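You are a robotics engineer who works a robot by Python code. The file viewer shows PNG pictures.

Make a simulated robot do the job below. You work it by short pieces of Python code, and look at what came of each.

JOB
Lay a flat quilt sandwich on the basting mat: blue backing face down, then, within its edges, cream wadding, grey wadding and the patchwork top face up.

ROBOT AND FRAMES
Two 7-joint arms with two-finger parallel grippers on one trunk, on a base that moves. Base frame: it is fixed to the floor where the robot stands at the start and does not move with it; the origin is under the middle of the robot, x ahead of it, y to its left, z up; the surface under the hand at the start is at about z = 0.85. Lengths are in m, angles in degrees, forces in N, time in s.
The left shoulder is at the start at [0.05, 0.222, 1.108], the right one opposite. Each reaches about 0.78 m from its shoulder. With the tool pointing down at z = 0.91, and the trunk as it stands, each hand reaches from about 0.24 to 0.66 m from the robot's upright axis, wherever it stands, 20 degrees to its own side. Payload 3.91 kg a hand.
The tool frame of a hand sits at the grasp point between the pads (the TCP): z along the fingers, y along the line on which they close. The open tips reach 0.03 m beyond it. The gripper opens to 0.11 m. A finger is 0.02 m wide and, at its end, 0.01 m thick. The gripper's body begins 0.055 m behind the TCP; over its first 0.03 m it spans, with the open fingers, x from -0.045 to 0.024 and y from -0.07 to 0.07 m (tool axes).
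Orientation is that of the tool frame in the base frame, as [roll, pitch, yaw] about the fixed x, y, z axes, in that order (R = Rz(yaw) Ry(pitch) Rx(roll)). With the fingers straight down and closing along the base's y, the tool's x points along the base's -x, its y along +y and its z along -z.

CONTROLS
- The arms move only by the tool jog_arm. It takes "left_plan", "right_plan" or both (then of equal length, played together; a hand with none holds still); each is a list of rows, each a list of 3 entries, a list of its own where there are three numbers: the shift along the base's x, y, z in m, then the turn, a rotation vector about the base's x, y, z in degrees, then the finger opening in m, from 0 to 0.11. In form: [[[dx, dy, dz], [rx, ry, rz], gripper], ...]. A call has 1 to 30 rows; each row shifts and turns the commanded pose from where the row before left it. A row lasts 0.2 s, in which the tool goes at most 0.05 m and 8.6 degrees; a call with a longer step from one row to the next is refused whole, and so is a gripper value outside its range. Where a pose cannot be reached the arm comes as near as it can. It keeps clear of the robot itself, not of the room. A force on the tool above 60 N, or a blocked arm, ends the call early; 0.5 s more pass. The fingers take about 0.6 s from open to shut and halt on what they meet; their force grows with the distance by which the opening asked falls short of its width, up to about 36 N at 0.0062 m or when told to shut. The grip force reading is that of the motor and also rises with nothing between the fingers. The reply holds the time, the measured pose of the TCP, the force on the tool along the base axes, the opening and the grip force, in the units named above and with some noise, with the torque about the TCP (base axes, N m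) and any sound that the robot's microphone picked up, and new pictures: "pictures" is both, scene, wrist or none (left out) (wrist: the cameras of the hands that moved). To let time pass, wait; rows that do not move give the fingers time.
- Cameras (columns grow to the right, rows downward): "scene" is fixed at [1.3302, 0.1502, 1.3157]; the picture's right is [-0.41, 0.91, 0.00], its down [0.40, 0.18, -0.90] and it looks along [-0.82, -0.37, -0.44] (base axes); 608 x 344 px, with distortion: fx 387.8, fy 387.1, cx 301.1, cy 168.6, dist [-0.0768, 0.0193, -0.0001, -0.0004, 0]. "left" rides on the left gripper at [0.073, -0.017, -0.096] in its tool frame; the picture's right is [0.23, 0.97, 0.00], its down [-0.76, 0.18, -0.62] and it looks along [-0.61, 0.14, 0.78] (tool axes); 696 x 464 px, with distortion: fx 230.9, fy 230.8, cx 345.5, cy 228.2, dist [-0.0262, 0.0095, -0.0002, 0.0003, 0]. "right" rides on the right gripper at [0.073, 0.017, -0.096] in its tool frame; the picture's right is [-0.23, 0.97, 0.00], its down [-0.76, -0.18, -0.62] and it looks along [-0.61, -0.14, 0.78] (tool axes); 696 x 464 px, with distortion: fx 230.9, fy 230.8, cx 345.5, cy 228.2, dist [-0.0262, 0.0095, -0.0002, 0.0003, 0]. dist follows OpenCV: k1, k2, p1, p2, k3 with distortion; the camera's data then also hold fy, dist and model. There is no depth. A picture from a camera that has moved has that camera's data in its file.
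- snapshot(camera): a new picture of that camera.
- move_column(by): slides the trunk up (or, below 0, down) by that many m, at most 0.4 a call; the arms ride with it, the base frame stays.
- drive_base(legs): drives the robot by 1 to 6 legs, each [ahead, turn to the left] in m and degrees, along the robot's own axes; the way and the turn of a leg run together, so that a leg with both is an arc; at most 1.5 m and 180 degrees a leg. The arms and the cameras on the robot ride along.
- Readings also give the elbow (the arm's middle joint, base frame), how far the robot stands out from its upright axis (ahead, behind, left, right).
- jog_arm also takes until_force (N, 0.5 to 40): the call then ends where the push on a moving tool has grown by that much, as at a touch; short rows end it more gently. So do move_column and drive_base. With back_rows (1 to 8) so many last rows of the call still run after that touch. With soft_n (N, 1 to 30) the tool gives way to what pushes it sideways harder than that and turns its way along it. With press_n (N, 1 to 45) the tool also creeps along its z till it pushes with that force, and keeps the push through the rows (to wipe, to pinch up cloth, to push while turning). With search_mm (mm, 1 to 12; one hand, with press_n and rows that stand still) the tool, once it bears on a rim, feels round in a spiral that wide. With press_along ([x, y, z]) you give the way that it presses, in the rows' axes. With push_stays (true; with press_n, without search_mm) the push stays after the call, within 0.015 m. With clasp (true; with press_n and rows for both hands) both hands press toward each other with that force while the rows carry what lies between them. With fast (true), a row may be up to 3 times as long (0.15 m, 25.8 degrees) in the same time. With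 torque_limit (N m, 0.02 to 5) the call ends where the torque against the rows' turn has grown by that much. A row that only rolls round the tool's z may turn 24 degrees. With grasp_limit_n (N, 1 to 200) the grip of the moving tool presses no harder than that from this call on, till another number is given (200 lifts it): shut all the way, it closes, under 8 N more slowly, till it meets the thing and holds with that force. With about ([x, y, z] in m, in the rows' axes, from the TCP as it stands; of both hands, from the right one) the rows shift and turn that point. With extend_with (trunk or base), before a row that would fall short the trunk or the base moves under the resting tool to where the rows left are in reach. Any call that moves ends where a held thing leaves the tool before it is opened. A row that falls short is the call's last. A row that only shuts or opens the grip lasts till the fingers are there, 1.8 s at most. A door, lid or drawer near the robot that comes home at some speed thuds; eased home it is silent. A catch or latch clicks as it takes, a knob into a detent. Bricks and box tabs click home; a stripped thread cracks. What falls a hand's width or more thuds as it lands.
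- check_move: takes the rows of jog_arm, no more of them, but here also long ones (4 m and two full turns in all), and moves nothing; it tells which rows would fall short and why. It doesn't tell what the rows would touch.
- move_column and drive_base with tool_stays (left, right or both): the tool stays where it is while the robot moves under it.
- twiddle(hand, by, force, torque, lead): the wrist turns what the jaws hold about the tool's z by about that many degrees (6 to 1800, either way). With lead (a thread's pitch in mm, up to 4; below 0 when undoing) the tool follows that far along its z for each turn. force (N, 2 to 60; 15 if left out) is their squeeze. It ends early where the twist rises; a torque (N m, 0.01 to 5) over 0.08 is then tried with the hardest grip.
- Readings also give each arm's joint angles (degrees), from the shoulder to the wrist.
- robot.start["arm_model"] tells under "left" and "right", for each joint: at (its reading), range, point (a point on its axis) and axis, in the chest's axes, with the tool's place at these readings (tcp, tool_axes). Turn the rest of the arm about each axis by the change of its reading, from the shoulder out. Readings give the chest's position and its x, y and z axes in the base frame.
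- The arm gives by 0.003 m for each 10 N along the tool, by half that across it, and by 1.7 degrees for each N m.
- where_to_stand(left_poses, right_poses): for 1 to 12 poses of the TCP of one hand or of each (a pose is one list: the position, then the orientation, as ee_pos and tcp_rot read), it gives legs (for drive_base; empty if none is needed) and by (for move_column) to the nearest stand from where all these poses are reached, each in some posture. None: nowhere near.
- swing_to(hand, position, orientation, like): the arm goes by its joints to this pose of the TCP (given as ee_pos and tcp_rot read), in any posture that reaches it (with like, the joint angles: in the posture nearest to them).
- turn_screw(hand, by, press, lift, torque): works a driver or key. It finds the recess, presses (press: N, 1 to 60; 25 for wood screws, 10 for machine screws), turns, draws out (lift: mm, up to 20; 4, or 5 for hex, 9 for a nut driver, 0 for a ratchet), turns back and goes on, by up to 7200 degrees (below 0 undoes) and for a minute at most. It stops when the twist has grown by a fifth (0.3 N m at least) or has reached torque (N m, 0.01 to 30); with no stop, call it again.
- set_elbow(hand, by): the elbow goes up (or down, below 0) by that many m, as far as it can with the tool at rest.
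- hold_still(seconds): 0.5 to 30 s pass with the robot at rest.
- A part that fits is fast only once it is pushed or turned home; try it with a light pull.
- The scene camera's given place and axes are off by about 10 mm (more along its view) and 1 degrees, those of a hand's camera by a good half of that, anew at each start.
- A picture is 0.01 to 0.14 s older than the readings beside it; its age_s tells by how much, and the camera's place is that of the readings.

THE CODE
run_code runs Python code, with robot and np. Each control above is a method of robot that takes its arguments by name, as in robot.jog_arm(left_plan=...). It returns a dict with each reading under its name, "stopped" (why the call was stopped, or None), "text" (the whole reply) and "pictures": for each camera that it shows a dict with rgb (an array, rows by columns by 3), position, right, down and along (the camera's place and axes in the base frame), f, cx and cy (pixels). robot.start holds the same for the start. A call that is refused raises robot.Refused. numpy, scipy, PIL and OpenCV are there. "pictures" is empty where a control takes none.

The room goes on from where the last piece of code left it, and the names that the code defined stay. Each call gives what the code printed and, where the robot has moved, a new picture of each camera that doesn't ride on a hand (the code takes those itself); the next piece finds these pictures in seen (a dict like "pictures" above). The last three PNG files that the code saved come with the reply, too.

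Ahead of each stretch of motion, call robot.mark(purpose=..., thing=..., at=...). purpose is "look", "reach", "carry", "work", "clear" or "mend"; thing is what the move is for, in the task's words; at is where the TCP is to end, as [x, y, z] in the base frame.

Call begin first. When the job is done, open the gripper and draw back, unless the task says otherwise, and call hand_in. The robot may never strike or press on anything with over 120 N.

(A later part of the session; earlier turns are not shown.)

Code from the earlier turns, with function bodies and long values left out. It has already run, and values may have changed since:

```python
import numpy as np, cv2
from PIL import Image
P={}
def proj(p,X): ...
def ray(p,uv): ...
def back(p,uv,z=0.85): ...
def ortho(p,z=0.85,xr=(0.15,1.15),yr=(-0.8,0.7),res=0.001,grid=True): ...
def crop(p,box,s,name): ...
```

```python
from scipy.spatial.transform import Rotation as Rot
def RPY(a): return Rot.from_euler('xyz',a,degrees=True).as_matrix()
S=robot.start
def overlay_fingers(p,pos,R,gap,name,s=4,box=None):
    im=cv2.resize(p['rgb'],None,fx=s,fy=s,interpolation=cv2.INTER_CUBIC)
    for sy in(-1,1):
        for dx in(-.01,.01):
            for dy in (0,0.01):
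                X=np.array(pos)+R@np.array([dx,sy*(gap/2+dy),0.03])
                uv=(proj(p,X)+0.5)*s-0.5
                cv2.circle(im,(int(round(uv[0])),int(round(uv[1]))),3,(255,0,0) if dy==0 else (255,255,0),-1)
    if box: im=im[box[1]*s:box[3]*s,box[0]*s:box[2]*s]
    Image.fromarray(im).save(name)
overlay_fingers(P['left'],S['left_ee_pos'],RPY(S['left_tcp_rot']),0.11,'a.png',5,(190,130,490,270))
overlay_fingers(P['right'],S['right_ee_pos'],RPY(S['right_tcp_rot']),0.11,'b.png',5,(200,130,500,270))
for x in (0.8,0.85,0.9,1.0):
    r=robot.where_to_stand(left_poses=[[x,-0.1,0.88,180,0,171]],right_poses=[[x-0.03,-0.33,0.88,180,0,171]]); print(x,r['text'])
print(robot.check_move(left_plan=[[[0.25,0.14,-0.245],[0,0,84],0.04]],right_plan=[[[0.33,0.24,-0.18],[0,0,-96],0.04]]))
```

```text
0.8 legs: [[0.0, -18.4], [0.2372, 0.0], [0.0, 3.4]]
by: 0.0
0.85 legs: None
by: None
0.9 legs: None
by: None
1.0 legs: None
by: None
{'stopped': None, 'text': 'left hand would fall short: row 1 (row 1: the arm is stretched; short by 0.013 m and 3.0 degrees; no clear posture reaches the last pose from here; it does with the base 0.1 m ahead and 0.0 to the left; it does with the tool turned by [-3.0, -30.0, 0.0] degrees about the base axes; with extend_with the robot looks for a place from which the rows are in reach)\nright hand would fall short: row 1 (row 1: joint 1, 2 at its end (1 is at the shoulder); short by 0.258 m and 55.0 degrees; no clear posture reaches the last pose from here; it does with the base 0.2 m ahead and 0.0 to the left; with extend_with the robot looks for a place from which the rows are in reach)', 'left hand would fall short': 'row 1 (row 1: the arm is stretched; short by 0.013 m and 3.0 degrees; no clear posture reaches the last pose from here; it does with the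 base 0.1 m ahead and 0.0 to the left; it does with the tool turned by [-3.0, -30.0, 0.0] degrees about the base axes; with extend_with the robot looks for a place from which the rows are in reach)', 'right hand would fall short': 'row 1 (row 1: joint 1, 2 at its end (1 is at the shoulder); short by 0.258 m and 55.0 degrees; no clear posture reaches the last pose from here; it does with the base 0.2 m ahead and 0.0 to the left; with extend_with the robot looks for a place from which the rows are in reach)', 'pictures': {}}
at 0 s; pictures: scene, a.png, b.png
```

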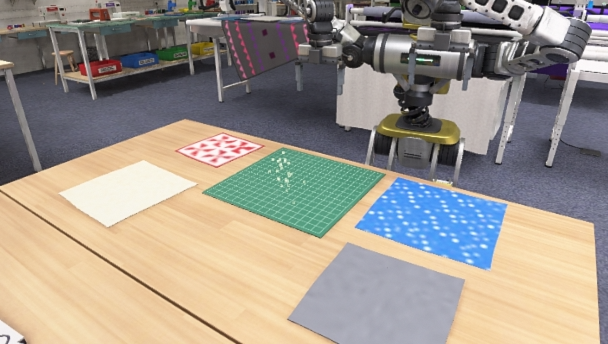

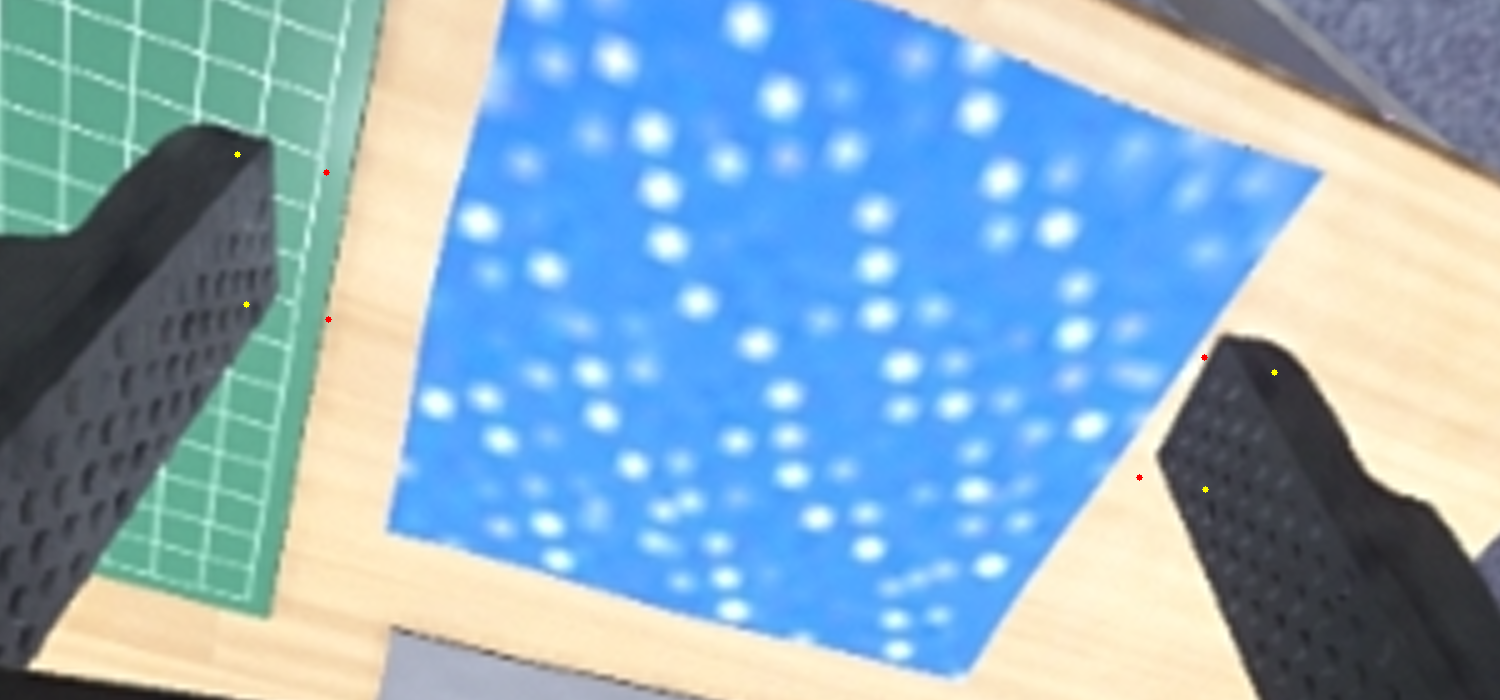

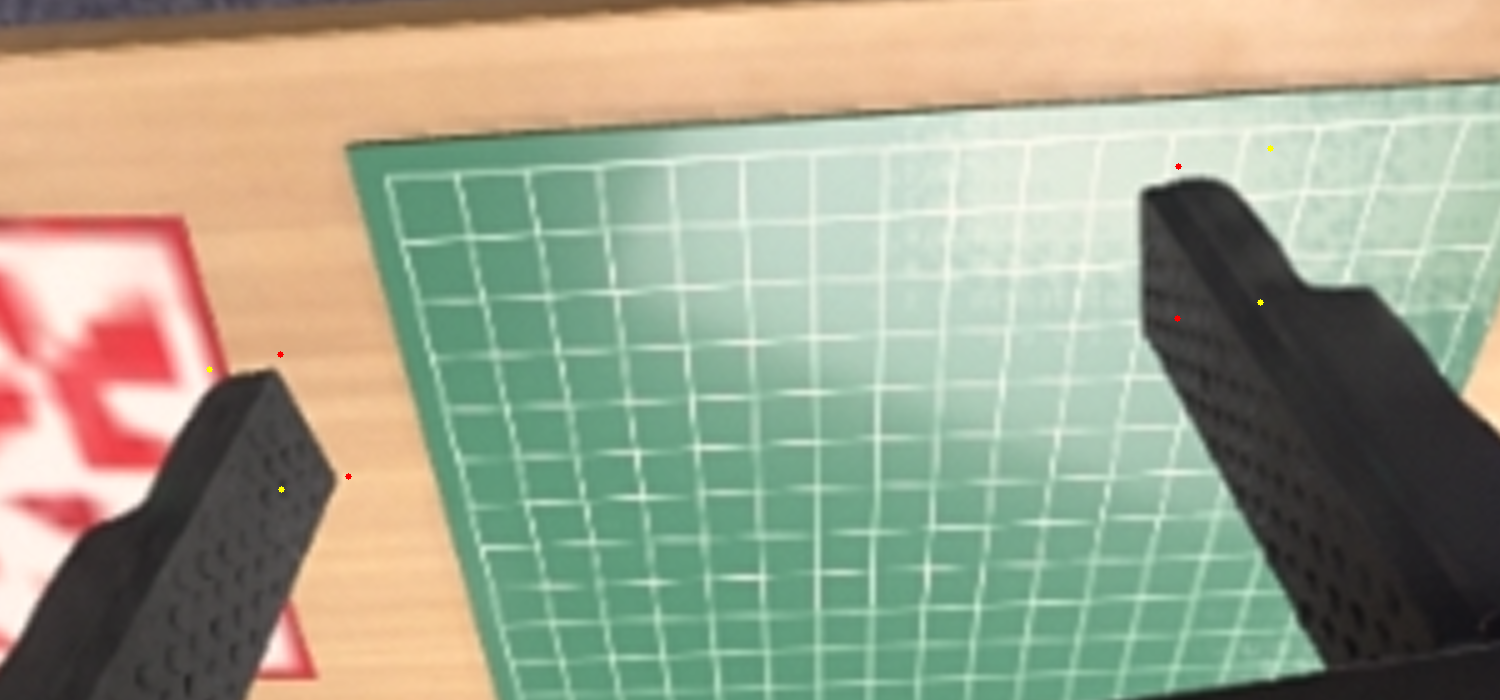

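```python
from scipy.optimize import least_squares
from scipy import ndimage as ndi
def avg_snap(c,n=4):
    ps=[robot.snapshot(camera=c) for _ in range(n)]
    p=dict(ps[0]['pictures'][c])
    p['rgb']=np.clip(np.mean([q['pictures'][c]['rgb'].astype(float) for q in ps],0)+0.5,0,255).astype(np.uint8)
    for k in('position','right','down','along'): p[k]=np.mean([q['pictures'][c][k] for q in ps],0)
    p['cam']=c
    return p
for c in P: P[c]=avg_snap(c,6)
def sample(p,X):
    uv=proj(p,X); f=p['rgb'].astype(np.float32)
    return np.stack([ndi.map_coordinates(f[...,k],[uv[...,1],uv[...,0]],order=1,mode='nearest') for k in range(3)],-1)
def edge_pts(p,a,b,z,t0,t1,n=10,w=0.008):
    a=np.array(a,float);b=np.array(b,float);d=(b-a)/np.linalg.norm(b-a);nn=np.array([-d[1],d[0]])
    out=[]
    s=np.arange(-w,w+1e-9,0.00025)
    for t in np.linspace(t0,t1,n):
        c=a+d*t
        G=c+s[:,None,None]*nn+np.linspace(-.003,.003,7)[None,:,None]*d
        col=sample(p,np.concatenate([G,np.full(G.shape[:2]+(1,),z)],-1)).mean(1)
        g=np.linalg.norm(ndi.gaussian_filter1d(col,3,axis=0,order=1,mode='nearest'),axis=1)
        i=np.argmax(g); m=(g>0.6*g[i])&(abs(s-s[i])<0.003)
        out.append(c+nn*np.sum(s[m]*g[m])/np.sum(g[m]))
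    return np.array(out)
def fitline(Q):
    keep=np.ones(len(Q),bool)
    for _ in range(3):
        m=Q[keep].mean(0);d=np.linalg.svd(Q[keep]-m)[2][0];r=abs((Q-m)@[-d[1],d[0]])
        keep=r<max(0.0006,2.5*np.median(r))
    return m,d
def corner(p,c,a,b,z=0.85,L=0.06,w=0.007):
    m1,d1=fitline(edge_pts(p,c,a,z,0.012,L,w=w));m2,d2=fitline(edge_pts(p,c,b,z,0.012,L,w=w))
    t=np.linalg.solve(np.array([d1,-d2]).T,m2-m1); return m1+d1*t[0]
def px2w(c,r): return np.array([1.15-r*0.001,0.7-c*0.001])
# order: near-left, near-right, far-right, far-left
Q0={'scene':{'mat':[(726,744),(1059,795),(1110,460),(778,410)],'back':[(427,711),(693,741),(727,475),(462,443)],'top':[(1113,782),(1300,826),(1347,635),(1157,590)],
             'cream':[(1146,492),(1384,545),(1435,308),(1198,256)],'grey':[(502,401),(724,420),(746,197),(522,175)]},
    'left':{'mat':[(724,754),(1070,800),(1120,465),(777,415)],'back':[(420,717),(690,751),(726,479),(457,449)],'cream':[(1156,498),(1394,550),(1445,308),(1208,256)],'grey':[(499,403),(722,422),(746,197),(520,178)]},
    'right':{'mat':[(725,748),(1056,803),(1112,470),(780,416)],'back':[(433,708),(693,745),(733,482),(473,453)],'top':[(1110,794),(1299,843),(1348,654),(1157,607)]}}
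vis={'scene':{'mat':[0,1,2,3],'back':[0,1,2,3],'top':[0,1,2,3],'cream':[0,1,2,3],'grey':[0,1,2]},
     'left':{'mat':[0,2,3],'back':[0,1,2,3],'cream':[0],'grey':[0,1]},'right':{'mat':[0,1],'back':[1,3],'top':[0,1,2,3]}}
OBS=[]
for c in Q0:
    for o in vis[c]:
        q=[px2w(*t) for t in Q0[c][o]]
        for i in vis[c][o]:
            L=0.06 if (c=='scene' or o=='back') else 0.035
            if c=='right' and o=='top' and i==3: L=0.025
            k=corner(P[c],q[i],q[(i+1)%4],q[(i-1)%4],L=L,w=0.005)
            print(c,o,i,np.round(k,4),np.round((k-q[i])*1000,1))
            OBS.append((P[c],f'{o}{i}',proj(P[c],[*k,0.85])))
```

```text
scene mat 0 [ 0.404  -0.0237] [-2.   2.3]
scene mat 1 [ 0.3556 -0.3578] [0.6 1.2]
scene mat 2 [ 0.6906 -0.4107] [ 0.6 -0.7]
scene mat 3 [ 0.7407 -0.0764] [0.7 1.6]
scene back 0 [0.4404 0.2735] [1.4 0.5]
scene back 1 [0.4093 0.0074] [0.3 0.4]
scene back 2 [ 0.6768 -0.0273] [ 1.8 -0.3]
scene back 3 [0.7085 0.2383] [1.5 0.3]
scene top 0 [ 0.3703 -0.4165] [ 2.3 -3.5]
scene top 1 [ 0.3204 -0.6052] [-3.6 -5.2]
scene top 2 [ 0.5105 -0.6468] [-4.5  0.2]
scene top 3 [ 0.5605 -0.4558] [0.5 1.2]
scene cream 0 [ 0.6558 -0.4466] [-2.2 -0.6]
scene cream 1 [ 0.6063 -0.681 ] [1.3 3. ]
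scene cream 2 [ 0.8419 -0.7336] [-0.1  1.4]
scene cream 3 [ 0.8933 -0.4995] [-0.7 -1.5]
scene grey 0 [0.7495 0.1984] [0.5 0.4]
scene grey 1 [ 0.7293 -0.024 ] [-0.7  0. ]
scene grey 2 [ 0.9538 -0.046 ] [ 0.8 -0. ]
left mat 0 [ 0.3955 -0.0214] [-0.5  2.6]
left mat 2 [ 0.6845 -0.4202] [-0.5 -0.2]
left mat 3 [ 0.7365 -0.0769] [1.5 0.1]
left back 0 [0.4326 0.2802] [-0.4  0.2]
left back 1 [0.3982 0.0108] [-0.8  0.8]
left back 2 [ 0.669  -0.0257] [-2.   0.3]
left back 3 [0.7025 0.243 ] [ 1.5 -0. ]
left cream 0 [ 0.6527 -0.457 ] [ 0.7 -1. ]
left grey 0 [0.7455 0.2038] [-1.5  2.8]
left grey 1 [ 0.7262 -0.0222] [-1.8 -0.2]
right mat 0 [ 0.4013 -0.0231] [-0.7  1.9]
right mat 1 [ 0.3454 -0.3546] [-1.6  1.4]
right back 1 [0.4037 0.0073] [-1.3  0.3]
right back 3 [0.6996 0.2269] [ 2.6 -0.1]
right top 0 [ 0.3549 -0.4093] [-1.1  0.7]
right top 1 [ 0.3065 -0.5996] [-0.5 -0.6]
right top 2 [ 0.4927 -0.6466] [-3.3  1.4]
right top 3 [ 0.5442 -0.457 ] [ 1.2 -0. ]
at 0 s; pictures: none, as the robot has not moved
```

```python
im=cv2.resize(P['scene']['rgb'][30:110,285:485],None,fx=8,fy=8,interpolation=cv2.INTER_CUBIC)
for h in('left','right'):
    for sy in(-1,1):
        for dy in(0,0.01):
            X=np.array(S[h+'_ee_pos'])+RPY(S[h+'_tcp_rot'])@np.array([-0.01,sy*(0.055+dy),0.03])
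            uv=(proj(P['scene'],X)-[285,30]+0.5)*8-0.5; print(h,sy,dy,uv.round(0))
            cv2.circle(im,(int(uv[0]),int(uv[1])),2,(255,0,0),-1)
Image.fromarray(im).save('a.png')
```

```text
left -1 0 [1056.  439.]
left -1 0.01 [1021.  436.]
left 1 0 [1450.  483.]
left 1 0.01 [1487.  488.]
right -1 0 [153. 474.]
right -1 0.01 [128. 471.]
right 1 0 [445. 508.]
right 1 0.01 [472. 511.]
at 0 s; pictures: a.png
```

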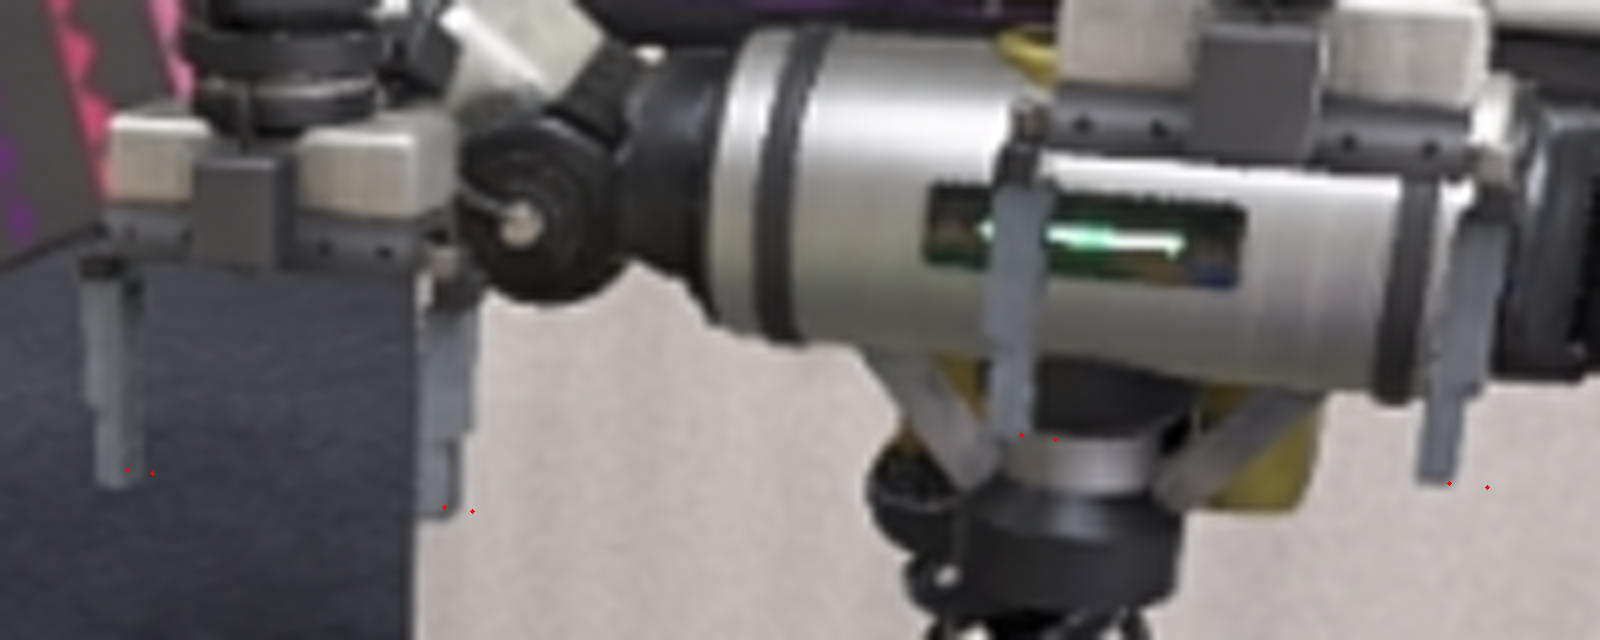

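```python
def corr(p,d):
    q=dict(p); A=np.array([p['right'],p['down'],p['along']]).T
    U,_,Vt=np.linalg.svd(A); A=U@Vt
    q['position']=p['position']+A@d[:3]; A2=A@Rot.from_rotvec(d[3:]).as_matrix()
    q['right'],q['down'],q['along']=A2.T; return q
FIX=[]  # (picture, world point for u, world point for v, uv, sigma)
def tp(h,v): return np.array(S[h+'_ee_pos'])+RPY(S[h+'_tcp_rot'])@np.array(v)
for h,sy,uv in[('right',-1,(116,489)),('right',1,(437,519)),('left',-1,(1010,441)),('left',1,(1436,486))]:
    FIX.append((P['scene'],tp(h,[0,sy*.06,.03]),tp(h,[-.01,sy*.06,.03]),(np.array(uv)+.5)/8-.5+[285,30],0.5))
for h,o,pts in[('left',(190,130),[(271,141),(275,297),(1224,335),(1157,456)]),('right',(200,130),[(272,370),(336,481),(1141,190),(1144,336)])]:
    for (dx,sy),uv in zip([(.01,-1),(-.01,-1),(.01,1),(-.01,1)],pts):
        X=tp(h,[dx,sy*.055,.03]); FIX.append((P[h],X,X,(np.array(uv)+.5)/5-.5+o,1.0))
CAMS=['scene','left','right']
DZ={'mat':0.002,'back':0.001,'top':0.001,'crea':0.003,'grey':0.003}
def dz(n):
    for k,v in DZ.items():
        if n.startswith(k): return v
    return 0
def solve(OBS,FIX,zt0=0.85,zs=0.01,verbose=True):
    names=sorted({o[1] for o in OBS})
    x0=[np.zeros(18),[zt0]]
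    for n in names:
        o=[o for o in OBS if o[1]==n][0]; x0.append(back(o[0],[o[2]],zt0)[0,:2])
    x0=np.concatenate(x0)
    def res(x):
        D={c:x[6*i:6*i+6] for i,c in enumerate(CAMS)}; r=[]
        r+=list(D['scene']/[.007,.007,.012,.012,.012,.012])
        for h in('left','right'): r+=list(D[h]/[.004,.004,.005,.007,.007,.007])
        r.append((x[18]-zt0)/zs)
        for p,n,uv in OBS:
            i=19+2*names.index(n); r+=list((proj(corr(p,D[p['cam']]),[x[i],x[i+1],x[18]+dz(n)])-uv)/0.6)
        for p,Xu,Xv,uv,s in FIX:
            q=corr(p,D[p['cam']]); r+=[(proj(q,Xu)[0]-uv[0])/s,(proj(q,Xv)[1]-uv[1])/s]
        return np.array(r)
    s=least_squares(res,x0,loss='soft_l1',f_scale=2,x_scale=0.01)
    x=s.x; D={c:x[6*i:6*i+6] for i,c in enumerate(CAMS)}
    W={n:x[19+2*i:21+2*i] for i,n in enumerate(names)}
    if verbose:
        for c in D: print(c,(D[c][:3]*1000).round(1),np.degrees(D[c][3:]).round(2))
        print('zt',x[18].round(4),'res',res(x)[19:].round(1))
    return D,x[18],W
D,ZT,W=solve(OBS,FIX)
for o in('mat','back','cream','grey','top'):
    q=[W.get(f'{o}{i}') for i in range(4)]
    print(o,[None if k is None else k.round(4).tolist() for k in q])
    q=[k for k in q if k is not None]
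    print('   sides',[(round(float(np.linalg.norm(q[(i+1)%len(q)]-q[i])),4),round(float(np.degrees(np.arctan2(*(q[(i+1)%len(q)]-q[i])[::-1]))),1)) for i in range(len(q))])
```

```text
scene [ 0.2 -1.9  3.3] [0.08 0.54 0.43]
left [ 1.9  1.  10.2] [-0.14 -0.18  0.5 ]
right [ 1.7 -1.6 -4.6] [-0.14  0.36  0.05]
zt 0.8485 res [-0.4  0.6 -0.4  0.1  0.1  0.2 -0.2 -0.1 -0.4  0.7  0.2  0.5  0.2  0.1
 -0.4  0.2  1.9  0.2  0.3  0.9 -0.1  0.3 -0.4 -0.3 -0.1  0.6  0.   0.
  0.   0.   0.   0.   0.1 -0.6  0.2 -0.2  0.   0.  -0.3 -0.3 -0.1 -0.
  0.2 -0.   0.2 -0.1 -0.2 -0.4 -0.2  0.   0.5  0.1  0.  -0.2 -0.1  0.9
 -0.2  0.3  0.5  0.2  0.1 -0.1  0.2  0.4 -0.  -0.1 -0.5  0.6 -0.1  0.1
 -0.  -0.1  0.2 -0.3  0.3 -2.3 -0.7 -0.9  0.2 -0.1  0.1  0.1  0.3 -0.5
  1.1  0.5 -0.4 -0.6 -0.8  1.1  0.1 -0.5  0.5  0.9 -0.2 -0.3 -0.6 -0.6]
mat [[0.4002, -0.0157], [0.3438, -0.3509], [0.6789, -0.4071], [0.7339, -0.0726]]
   sides [(0.3399, -99.5), (0.3398, -9.5), (0.3389, 80.7), (0.3385, 170.3)]
back [[0.4397, 0.2808], [0.4031, 0.0157], [0.6694, -0.0226], [0.7057, 0.2426]]
   sides [(0.2676, -97.9), (0.269, -8.2), (0.2676, 82.2), (0.2687, 171.8)]
cream [[0.6461, -0.4409], [0.5911, -0.6773], [0.8265, -0.733], [0.8815, -0.498]]
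   sides [(0.2427, -103.1), (0.2419, -13.3), (0.2414, 76.8), (0.2422, 166.4)]
grey [[0.7471, 0.2024], [0.7241, -0.0192], [0.9485, -0.044], None]
   sides [(0.2229, -95.9), (0.2258, -6.3), (0.3183, 129.2)]
top [[0.3543, -0.4072], [0.3055, -0.5974], [0.493, -0.6444], [0.545, -0.4539]]
   sides [(0.1963, -104.4), (0.1933, -14.1), (0.1975, 74.7), (0.1963, 166.2)]
at 0 s; pictures: none, as the robot has not moved
```

```python
AM=S['arm_model']
def rotm(a,t):
    a=np.array(a,float);a/=np.linalg.norm(a);K=np.array([[0,-a[2],a[1]],[a[2],0,-a[0]],[-a[1],a[0],0]])
    return np.eye(3)+np.sin(t)*K+(1-np.cos(t))*K@K
MOD={h:dict(at=np.array(AM[h]['at']),rg=np.array(AM[h]['range']),pt=np.array(AM[h]['point']),ax=np.array(AM[h]['axis'])/np.linalg.norm(AM[h]['axis'],axis=1,keepdims=True),tcp=np.array(AM[h]['tcp']),R=np.array(AM[h]['tool_axes']).T) for h in AM}
def fk(h,q,full=False):
    m=MOD[h];R=np.eye(3);t=np.zeros(3);pts=[];axs=[]
    for i in range(7):
        pts.append(R@m['pt'][i]+t);axs.append(R@m['ax'][i])
        Ri=rotm(m['ax'][i],np.radians(q[i]-m['at'][i]));t=t+R@(m['pt'][i]-Ri@m['pt'][i]);R=R@Ri
    p=R@m['tcp']+t;Rt=R@m['R']
    return (p,Rt,np.array(pts),np.array(axs)) if full else (p,Rt)
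def ik(h,p,R,q0,it=60,wc=0.02):
    m=MOD[h];q=np.array(q0,float);lo,hi=m['rg'].T;mid=(lo+hi)/2;hw=(hi-lo)/2
    for k in range(it):
        pp,RR,pts,axs=fk(h,q,True)
        e=np.concatenate([p-pp,0.2*Rot.from_matrix(R@RR.T).as_rotvec()])
        J=np.vstack([np.cross(axs,pp-pts).T,0.2*axs.T])
        Ji=J.T@np.linalg.inv(J@J.T+1e-4*np.eye(6))
        g=-((q-mid)/hw)**5*(wc*10 if k<it-8 else 0)
        dq=Ji@e+(np.eye(7)-Ji@J)@g
        dq*=min(1,0.3/max(1e-9,abs(dq).max()))
        q=np.clip(q+np.degrees(dq),lo+1,hi-1)
    pp,RR=fk(h,q)
    return q,np.linalg.norm(p-pp)+0.2*np.linalg.norm(Rot.from_matrix(R@RR.T).as_rotvec())
TH=-9.5; MC=np.mean([W[f'mat{i}'] for i in range(4)],0)
def Rz(a): return rotm([0,0,1],np.radians(a))
def T2B(u,v,z=0): return np.array([*MC,0])+Rz(TH)@np.array([u,v,z])
def B2T(x): return (Rz(-TH)@np.array([x[0]-MC[0],x[1]-MC[1],0]))[:2]
print('robot',B2T([0,0]))
for n in W: print(n,B2T(W[n]).round(3))
print('table edge',[B2T(back(corr(P['right'],D['right']),[uv],ZT)[0]).round(3) for uv in[(50,145),(300,131),(650,110)]])
rng=np.random.default_rng(0)
def allsol(h,p,R,n=25):
    out=[]
    for _ in range(n):
        q0=rng.uniform(*MOD[h]['rg'].T);q,e=ik(h,p,R,q0,120)
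        if e<0.002 and not any(abs(q-o).max()<25 for o in out): out.append(q)
    return out
for h,y in(('left',0.11),('right',-0.11)):
  for x,z in((0.26,0.88),(0.5,0.88),(0.45,1.15)):
    for yaw in(90,180,270):
        print(h,x,z,yaw,[(q.round().astype(int).tolist(),(fk(h,q,True)[2][3]+[0,0,1.108]).round(2).tolist()) for q in allsol(h,np.array([x,y,z-1.108]),RPY([180,0,yaw]),14)])
```

```text
robot [-0.56670698  0.11969803]
back0 [-0.179  0.469]
back1 [-0.172  0.202]
back2 [0.097 0.208]
back3 [0.089 0.475]
cream0 [ 0.143 -0.208]
cream1 [ 0.128 -0.451]
cream2 [ 0.369 -0.467]
cream3 [ 0.385 -0.226]
grey0 [0.137 0.443]
grey1 [0.151 0.22 ]
grey2 [0.376 0.233]
mat0 [-0.169  0.17 ]
mat1 [-0.17 -0.17]
mat2 [ 0.17 -0.17]
mat3 [0.169 0.169]
top0 [-0.15  -0.223]
top1 [-0.167 -0.419]
top2 [ 0.026 -0.435]
top3 [ 0.046 -0.238]
table edge [array([-0.205, -0.46 ]), array([-0.202, -0.12 ]), array([-0.202,  0.317])]
left 0.26 0.88 90 [([98, 38, -107, 139, -95, 77, -169], [0.3, 0.39, 1.14])]
left 0.26 0.88 180 [([93, 39, -103, 139, -97, 81, -79], [0.29, 0.39, 1.12]), ([90, 39, -100, 139, 82, -84, 101], [0.29, 0.39, 1.1])]
left 0.26 0.88 270 [([93, 39, -103, 139, -97, 81, 11], [0.29, 0.39, 1.12])]
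left 0.5 0.88 90 [([88, 27, -94, 83, 88, -85, -34], [0.32, 0.34, 1.1]), ([92, 26, -100, 83, -87, 81, 146], [0.33, 0.34, 1.11])]
left 0.5 0.88 180 [([87, 27, -93, 83, 88, -85, 56], [0.32, 0.34, 1.09]), ([91, 26, -99, 83, -88, 82, -124], [0.33, 0.34, 1.11])]
left 0.5 0.88 270 [([64, 21, -57, 83, 61, -108, 140], [0.31, 0.31, 0.99]), ([91, 26, -99, 83, -88, 82, -34], [0.33, 0.34, 1.11])]
left 0.45 1.15 90 [([124, 25, -97, 80, 119, -103, -34], [0.28, 0.33, 1.26]), ([134, 23, -111, 79, -51, 96, 141], [0.26, 0.32, 1.3])]
left 0.45 1.15 180 [([127, 25, -100, 80, -58, 102, -125], [0.28, 0.33, 1.27]), ([124, 25, -97, 80, 119, -103, 56], [0.28, 0.33, 1.26])]
left 0.45 1.15 270 [([129, 24, -104, 80, -56, 100, -36], [0.27, 0.33, 1.28]), ([128, 25, -103, 80, 123, -100, 144], [0.27, 0.33, 1.28])]
right 0.26 0.88 90 [([93, 39, -103, 139, -97, 81, 11], [0.29, -0.39, 1.12])]
right 0.26 0.88 180 [([93, 39, -103, 139, -97, 81, -79], [0.29, -0.39, 1.12]), ([91, 39, -100, 139, 83, -83, 101], [0.29, -0.39, 1.11])]
right 0.26 0.88 270 []
right 0.5 0.88 90 [([87, 27, -92, 83, 87, -86, 146], [0.32, -0.34, 1.09]), ([91, 26, -99, 83, -88, 82, -34], [0.33, -0.34, 1.11])]
right 0.5 0.88 180 [([88, 27, -94, 83, 88, -85, 56], [0.32, -0.34, 1.1]), ([91, 26, -99, 83, -88, 82, -124], [0.33, -0.34, 1.11])]
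right 0.5 0.88 270 [([88, 27, -94, 83, 88, -85, -34], [0.32, -0.34, 1.09]), ([92, 26, -100, 83, -87, 81, 146], [0.33, -0.34, 1.11])]
right 0.45 1.15 90 [([128, 25, -103, 80, 123, -100, 144], [0.27, -0.33, 1.28])]
right 0.45 1.15 180 [([124, 25, -97, 80, 119, -103, 56], [0.28, -0.33, 1.26]), ([127, 25, -100, 80, -58, 102, -125], [0.28, -0.33, 1.27])]
right 0.45 1.15 270 [([124, 25, -97, 80, 119, -103, -34], [0.28, -0.33, 1.26]), ([134, 23, -111, 80, -51, 96, 141], [0.26, -0.32, 1.3])]
at 0 s; pictures: none, as the robot has not moved
```

```python
QN={'left':[91,26,-99,83,-88,82,-34],'right':[88,27,-94,83,88,-85,-34]}
def reach(h,stand,uvz,yawT=270,tilt=0,zc=1.108,q0=None):
    u0,v0,hd=stand
    p=Rz(-hd)@np.array([uvz[0]-u0,uvz[1]-v0,uvz[2]-zc]); R=Rz(-hd)@rotm([0,1,0],np.radians(-tilt))@RPY([180,0,yawT])
    q,e=ik(h,p,R,QN[h] if q0 is None else q0,80)
    m=np.min(np.minimum(q-MOD[h]['rg'][:,0],MOD[h]['rg'][:,1]-q))
    return q,e,m
tasks={'cream':((0.168,-0.223),(0.153,-0.439),-3.6),'grey':((0.162,0.431),(0.176,0.235),3.5),'top':((-0.126,-0.237),(-0.141,-0.409),-4.8),'topfar':((0.02,-0.248),(0.002,-0.421),-5.5),
       'lay':((-0.08,0.108),(-0.08,-0.108),0),'laytop':((-0.058,0.086),(-0.058,-0.086),0)}
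for u0 in(-0.36,-0.39):
  for t,(l,r,a) in tasks.items():
    for hd in {'cream':(-15,-20,-25,-30,-35),'grey':(15,20,25,30,35),'top':(-15,-25,-35,-45),'topfar':(-10,-20,-30),'lay':(-30,-20,0,20,30),'laytop':(-30,-20,0)}[t]:
        o=[reach(h,(u0,0,hd),(*p,0.88),270+a) for h,p in(('left',l),('right',r))]
        print(u0,t,hd,*[f'| e={e:.3f} m={m:.0f} {q.round().astype(int).tolist()}' for q,e,m in o])
```

```text
-0.36 cream -15 | e=0.016 m=2 [86, -21, -90, 20, -92, 86, -38] | e=0.000 m=27 [84, 26, -83, 40, 83, -88, -88]
-0.36 cream -20 | e=0.000 m=9 [86, -14, -93, 24, -90, 86, -36] | e=0.000 m=18 [84, 11, -77, 20, 77, -89, -98]
-0.36 cream -25 | e=0.000 m=22 [88, -1, -96, 42, -87, 85, -26] | e=0.020 m=18 [84, 6, -79, 20, 77, -87, -97]
-0.36 cream -30 | e=0.000 m=31 [89, 10, -97, 53, -86, 84, -20] | e=0.040 m=18 [85, 1, -84, 20, 82, -85, -97]
-0.36 cream -35 | e=0.000 m=32 [90, 19, -98, 62, -87, 83, -16] | e=0.060 m=18 [85, -4, -87, 20, 84, -84, -97]
-0.36 grey 15 | e=0.000 m=30 [87, 23, -93, 35, -88, 85, -89] | e=0.063 m=6 [84, -17, -83, 20, 79, -87, -38]
-0.36 grey 20 | e=0.002 m=6 [86, 4, -89, 8, -92, 86, -103] | e=0.010 m=5 [84, -18, -78, 16, 75, -88, -40]
-0.36 grey 25 | e=0.025 m=18 [86, 5, -91, 20, -90, 85, -96] | e=0.000 m=17 [84, -6, -84, 31, 81, -89, -32]
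-0.36 grey 30 | e=0.046 m=18 [87, 0, -93, 20, -88, 83, -96] | e=0.000 m=27 [85, 6, -87, 45, 85, -88, -24]
-0.36 grey 35 | e=0.066 m=18 [87, -5, -94, 20, -88, 82, -96] | e=0.000 m=28 [85, 16, -89, 56, 87, -87, -18]
-0.36 top -15 | e=0.000 m=5 [92, -18, -99, 85, -87, 81, 22] | e=0.000 m=16 [69, 85, -77, 128, 84, -85, -58]
-0.36 top -25 | e=0.000 m=16 [94, -7, -100, 94, -87, 79, 30] | e=0.000 m=24 [81, 68, -88, 120, 84, -87, -59]
-0.36 top -35 | e=0.000 m=27 [95, 4, -102, 103, -87, 78, 38] | e=0.000 m=30 [86, 52, -93, 111, 86, -85, -61]
-0.36 top -45 | e=0.000 m=33 [95, 15, -102, 111, -89, 78, 46] | e=0.000 m=31 [88, 37, -95, 100, 88, -84, -66]
-0.36 topfar -10 | e=0.002 m=1 [88, -22, -96, 52, -88, 85, -12] | e=0.000 m=29 [81, 68, -86, 101, 86, -86, -62]
-0.36 topfar -20 | e=0.000 m=16 [91, -7, -99, 67, -86, 82, -2] | e=0.000 m=29 [85, 51, -90, 91, 87, -86, -64]
-0.36 topfar -30 | e=0.000 m=30 [92, 7, -100, 80, -86, 81, 7] | e=0.000 m=29 [87, 34, -92, 79, 88, -86, -69]
-0.36 lay -30 | e=0.160 m=1 [65, 86, -80, 143, -105, 87, 15] | e=0.000 m=29 [92, 6, -99, 111, 89, -81, -16]
-0.36 lay -20 | e=0.080 m=1 [82, 66, -94, 143, -102, 87, 16] | e=0.000 m=25 [93, 16, -100, 119, 88, -81, -8]
-0.36 lay 0 | e=0.000 m=9 [93, 39, -102, 135, -96, 81, 7] | e=0.000 m=9 [91, 39, -100, 135, 84, -83, 7]
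-0.36 lay 20 | e=0.000 m=25 [96, 16, -103, 119, -90, 77, -8] | e=0.080 m=1 [80, 66, -93, 143, 78, -88, 16]
-0.36 lay 30 | e=0.000 m=28 [96, 5, -102, 111, -89, 77, -16] | e=0.160 m=1 [63, 86, -78, 143, 75, -87, 15]
-0.36 laytop -30 | e=0.098 m=1 [75, 77, -87, 143, -103, 88, 18] | e=0.000 m=24 [92, 1, -98, 103, 90, -81, -17]
-0.36 laytop -20 | e=0.024 m=1 [86, 60, -97, 143, -100, 86, 16] | e=0.000 m=32 [92, 11, -99, 112, 89, -81, -9]
-0.36 laytop 0 | e=0.000 m=15 [94, 33, -102, 129, -94, 80, 5] | e=0.000 m=15 [91, 34, -100, 129, 85, -82, 5]
-0.39 cream -15 | e=0.059 m=8 [86, -15, -93, 20, -90, 84, -40] | e=0.006 m=1 [86, 7, -73, 3, 73, -86, -106]
-0.39 cream -20 | e=0.019 m=9 [86, -14, -91, 20, -91, 85, -40] | e=0.028 m=18 [85, 10, -81, 20, 80, -86, -97]
-0.39 cream -25 | e=0.000 m=15 [86, -8, -92, 22, -90, 86, -39] | e=0.048 m=18 [85, 5, -85, 20, 83, -85, -96]
-0.39 cream -30 | e=0.000 m=29 [88, 6, -95, 41, -87, 85, -29] | e=0.068 m=18 [86, 0, -87, 20, 85, -83, -96]
-0.39 cream -35 | e=0.000 m=31 [89, 17, -97, 52, -87, 84, -23] | e=0.088 m=18 [86, -5, -89, 20, 86, -82, -96]
-0.39 grey 15 | e=0.015 m=18 [86, 15, -90, 20, -90, 85, -96] | e=0.078 m=8 [85, -15, -86, 20, 82, -85, -39]
-0.39 grey 20 | e=0.034 m=18 [87, 9, -92, 20, -89, 84, -96] | e=0.033 m=9 [85, -14, -83, 20, 80, -86, -39]
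-0.39 grey 25 | e=0.054 m=18 [87, 4, -93, 20, -88, 83, -95] | e=0.013 m=13 [84, -10, -77, 19, 74, -88, -40]
-0.39 grey 30 | e=0.074 m=18 [87, -1, -94, 20, -87, 82, -95] | e=0.000 m=23 [84, 0, -82, 29, 80, -89, -34]
-0.39 grey 35 | e=0.095 m=17 [87, -6, -95, 20, -87, 80, -95] | e=0.000 m=27 [85, 13, -86, 45, 85, -88, -27]
-0.39 top -15 | e=0.000 m=8 [92, -15, -99, 82, -87, 81, 17] | e=0.000 m=22 [74, 79, -81, 122, 84, -86, -57]
-0.39 top -25 | e=0.000 m=19 [94, -4, -101, 92, -87, 79, 25] | e=0.000 m=29 [84, 63, -90, 114, 85, -86, -59]
-0.39 top -35 | e=0.000 m=30 [95, 7, -102, 101, -88, 78, 33] | e=0.000 m=30 [87, 47, -93, 104, 87, -85, -62]
-0.39 top -45 | e=0.000 m=34 [95, 19, -102, 110, -90, 79, 41] | e=0.000 m=31 [88, 31, -95, 93, 88, -84, -68]
-0.39 topfar -10 | e=0.029 m=1 [87, -22, -95, 42, -89, 86, -19] | e=0.000 m=29 [83, 63, -87, 94, 86, -86, -63]
-0.39 topfar -20 | e=0.000 m=16 [90, -7, -98, 60, -86, 83, -8] | e=0.000 m=29 [86, 46, -90, 83, 87, -86, -67]
-0.39 topfar -30 | e=0.000 m=31 [92, 8, -100, 75, -86, 81, 1] | e=0.000 m=29 [86, 28, -91, 69, 88, -86, -73]
-0.39 lay -30 | e=0.103 m=1 [67, 85, -80, 143, -102, 86, 10] | e=0.000 m=27 [91, 4, -98, 103, 89, -82, -21]
-0.39 lay -20 | e=0.029 m=1 [83, 67, -94, 143, -100, 87, 10] | e=0.000 m=32 [92, 15, -99, 112, 88, -81, -13]
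-0.39 lay 0 | e=0.000 m=15 [93, 39, -101, 129, -95, 81, 1] | e=0.000 m=15 [90, 39, -99, 129, 85, -83, 1]
-0.39 lay 20 | e=0.000 m=32 [95, 14, -102, 112, -89, 78, -13] | e=0.029 m=1 [81, 67, -92, 143, 80, -87, 10]
-0.39 lay 30 | e=0.000 m=26 [95, 3, -102, 103, -88, 78, -21] | e=0.103 m=1 [66, 85, -78, 143, 78, -87, 10]
-0.39 laytop -30 | e=0.047 m=1 [76, 77, -87, 143, -101, 87, 11] | e=0.000 m=21 [90, -2, -98, 96, 90, -82, -23]
-0.39 laytop -20 | e=0.000 m=4 [86, 61, -96, 140, -98, 86, 10] | e=0.000 m=33 [91, 10, -99, 105, 89, -82, -15]
-0.39 laytop 0 | e=0.000 m=21 [93, 33, -102, 123, -93, 80, -1] | e=0.000 m=21 [91, 34, -99, 123, 86, -83, -1]
at 0 s; pictures: none, as the robot has not moved
```

```python
ps=corr(P['scene'],D['scene'])
def atx(p,uv,x):
    d=ray(p,[uv])[0]; return (p['position']+d*(x-p['position'][0])/d[0]).round(3)
for n,uv,x in[('plate top centre',(417,123),0),('plate L',(460,137),0.02),('plate R',(377,128),0.02),('plate front low',(412,137),0.07),('spring',(415,112),0),('collar',(418,97),0),('chest low',(420,74),0.06),('link L',(464,140),0),('link R',(374,128),0),('yellow',(443,183),0.0)]:
    print(n,atx(ps,uv,x))
def endpose(legs,x=0,y=0,h=0):
    for s,t in legs:
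        a=np.radians(h);tt=np.radians(t)
        if abs(tt)<1e-6: dx,dy=s,0
        else: dx,dy=s*np.sin(tt)/tt,s*(1-np.cos(tt))/tt
        x+=dx*np.cos(a)-dy*np.sin(a);y+=dx*np.sin(a)+dy*np.cos(a);h+=t
    return x,y,h
import time
t0=time.time();st=set()
for v in(-0.45,-0.3,-0.15,0.3):
    for u in(0.25,0.28,0.31):
        p=T2B(u,v,0.88)
        r=robot.where_to_stand(left_poses=[[*p.tolist(),180,0,-100]])
        if r['legs'] is None: print(u,v,None); continue
        x,y,h=endpose(r['legs']); print(u,v,B2T([x,y]).round(3),round(h-TH,1),r['by'])
print(time.time()-t0)
```

```text
plate top centre [0.    0.003 0.867]
plate L [0.02  0.151 0.846]
plate R [ 0.02  -0.132  0.835]
plate front low [0.07 0.   0.84]
spring [ 0.    -0.009  0.906]
collar [ 0.    -0.005  0.959]
chest low [ 6.00e-02 -1.00e-03  1.05e+00]
link L [0.    0.165 0.83 ]
link R [ 0.    -0.147  0.826]
yellow [0.    0.123 0.655]
0.25 -0.45 [-0.418 -0.312] -80.5 0.0
0.28 -0.45 [-0.086 -0.941] 9.5 0.0
0.31 -0.45 [-0.086 -0.941] 9.5 0.0
0.25 -0.3 [-0.418 -0.312] -50.5 0.0
0.28 -0.3 [-0.418 -0.312] -80.5 0.0
0.31 -0.3 [ 0.063 -0.916] 9.5 0.0
0.25 -0.15 [-0.394 -0.003] -80.5 0.0
0.28 -0.15 [-0.394 -0.003] -80.5 0.0
0.31 -0.15 [-0.394 -0.003] -80.5 0.0
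0.25 0.3 [-0.419  0.144] -50.5 0.0
0.28 0.3 [-0.419  0.144] -50.5 0.0
0.31 0.3 [-0.419  0.144] -50.5 0.0
3.6263327598571777
at 0 s; pictures: scene
```

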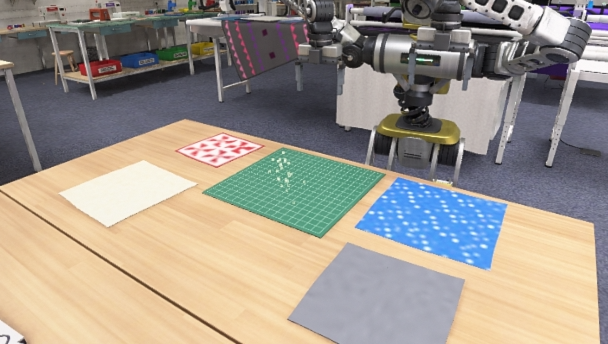

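```python
from scipy.spatial.transform import Slerp
from scipy.interpolate import CubicSpline
ST=dict(S)
def upd(r,quiet=False):
    for k,v in r.items():
        if k not in('pictures',): ST[k]=v
    if not quiet:
        print('t',r.get('clock'),'stopped:',r['stopped'])
        for h in('left','right'):
            print(' ',h,ST[h+'_ee_pos'],ST[h+'_tcp_rot'],'F',ST[h+'_contact_force'],'gap',ST[h+'_finger_gap'],ST[h+'_finger_force'],'q',ST[h+'_joint angles'])
        print('  base',ST['robot x, y, heading'],'chest',ST['chest position'])
        known=('clock','left_','right_','trunk','robot x','stands out','chest')
        for l in r['text'].split('\n'):
            if not l.startswith(known): print('  >>',l)
    return r
def pose(h): return np.array(ST[h+'_ee_pos'],float),RPY(ST[h+'_tcp_rot'])
def ease(n):
    w=np.ones(n)
    if n>=3: w[0]=w[-1]=0.5
    if n>=7: w[0]=w[-1]=0.35; w[1]=w[-2]=0.75
    return np.concatenate([[0],np.cumsum(w)/w.sum()])
def rows_from(ps,Rs,gs):
    return [[(ps[i+1]-ps[i]).round(5).tolist(),np.degrees(Rot.from_matrix(Rs[i+1]@Rs[i].T).as_rotvec()).round(3).tolist(),float(np.clip(round(gs[i+1],4),0,0.11))] for i in range(len(ps)-1)]
def path(h,wps,R1,g0,g1,n,start=None):
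    p0,R0=pose(h) if start is None else start
    Pn=np.array([p0]+[np.array(w,float) for w in wps])
    d=np.concatenate([[0],np.cumsum(np.linalg.norm(np.diff(Pn,axis=0),axis=1)+1e-6)]);d/=d[-1]
    s=ease(n)
    cs=CubicSpline(d,Pn,bc_type='natural') if len(Pn)>2 else (lambda t: Pn[0]+np.outer(t,Pn[1]-Pn[0]))
    ps=cs(s); R1=R0 if R1 is None else R1
    Rs=Slerp([0,1],Rot.from_matrix([R0,R1]))(np.clip(s,0,1)).as_matrix()
    return rows_from(ps,Rs,g0+(g1-g0)*np.clip(s*1.3,0,1))
def mx(rows): return round(max(np.linalg.norm(r[0]) for r in rows),4),round(max(np.linalg.norm(r[1]) for r in rows),2)
def unit(a): a=np.array(a,float); return a/np.linalg.norm(a)
def pinch_pts(cl,cr,inset,side):
    v=unit(np.array(cl)-cr);u=np.array([v[1],-v[0]])
    return np.array(cl)+inset*u-side*v,np.array(cr)+inset*u+side*v,np.degrees(np.arctan2(u[1],u[0]))
pl,pr,ya=pinch_pts(W['back0'],W['back1'],0.025,0.02);print(pl,pr,ya)
RA=RPY([180,0,270+ya])
rowsL=path('left',[[*pl,0.95]],RA,0.11,0.03,12);print(mx(rowsL))
print(robot.check_move(left_plan=rowsL)['text'])
print(ik('right',np.array([*pr,0.95-1.108]),RA,QN['right']))
```

```text
[0.46175539 0.25755846] [0.43064421 0.03209746] -7.856582795278331
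(np.float64(0.0253), np.float64(8.04))
every row is in reach
(array([ 98.81215475,   7.86076103, -95.03171937,  85.00719038,
        99.03768679, -87.00857489,  -5.62036874]), np.float64(2.8870081782472995e-16))
at 0 s; pictures: scene
```

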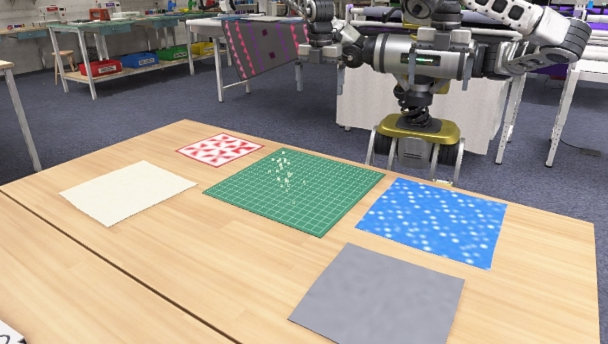

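```python
qa=np.array(ST['right_joint angles']);qb=ik('right',np.array([*pr,0.97-1.108]),RA,QN['right'])[0]
for t in np.linspace(0,1,7):
    p,R,pts,_=fk('right',qa+(qb-qa)*t,True);print((p+[0,0,1.108]).round(3),R[:,2].round(2),(pts[3]+[0,0,1.108]).round(2))
robot.mark(purpose='reach',thing='blue backing',at=[*pl.tolist(),0.88])
rowsL=path('left',[[*pl,0.97]],RA,0.11,0.03,12)
r=upd(robot.jog_arm(left_plan=rowsL))
robot.mark(purpose='reach',thing='blue backing',at=[*pr.tolist(),0.88])
try:
    r=upd(robot.swing_to(hand='right',position=[*pr.tolist(),0.97],orientation=[180,0,float(ya-90)],like=qb.round(1).tolist()))
except robot.Refused as e: print('refused',e)
P1={c:avg_snap(c,3) for c in CAMS}
for c in('left','right'):
    im=Image.fromarray(P1[c]['rgb']); im.resize((im.width*2,im.height*2),Image.LANCZOS).save(c+'.png')
```

```text
[ 0.324 -0.241  1.061] [-0.  0. -1.] [ 0.12 -0.44  1.3 ]
[ 0.345 -0.323  1.065] [ 0.14  0.26 -0.95] [ 0.06 -0.5   1.22]
[ 0.37  -0.337  1.021] [ 0.18  0.52 -0.84] [ 0.07 -0.52  1.11]
[ 0.411 -0.267  0.98 ] [ 0.06  0.69 -0.72] [ 0.14 -0.5   1.04]
[ 0.437 -0.145  0.969] [-0.13  0.67 -0.73] [ 0.24 -0.44  1.02]
[ 0.433 -0.03   0.97 ] [-0.21  0.42 -0.88] [ 0.32 -0.35  1.08]
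[0.431 0.032 0.97 ] [-0.  0. -1.] [ 0.34 -0.24  1.17]
t 2.8 stopped: None
  left [0.4609, 0.2572, 0.9712] [179.9, -0.2, -97.8] F [-0.3, 0.1, 0.5] gap 0.03 0.1 q [105.5, 52.2, -101.4, 97.6, -80.2, 89.7, -53.4]
  right [0.3234, -0.241, 1.0625] [-180.0, -0.1, -180.0] F [0.2, 0.2, 0.4] gap 0.1101 0.1 q [-14.8, 131.6, 32.1, 124.3, 129.9, -77.1, 47.0]
  base [-0.0018, 0.0013, 0.3] chest [0.0011, 0.0003, 1.109]
  >> left joints allow a turn about the tool's z of: [120.0, -230.0]
refused it found no way there; nothing moved
at 3 s; pictures: scene, left.png, right.png
```

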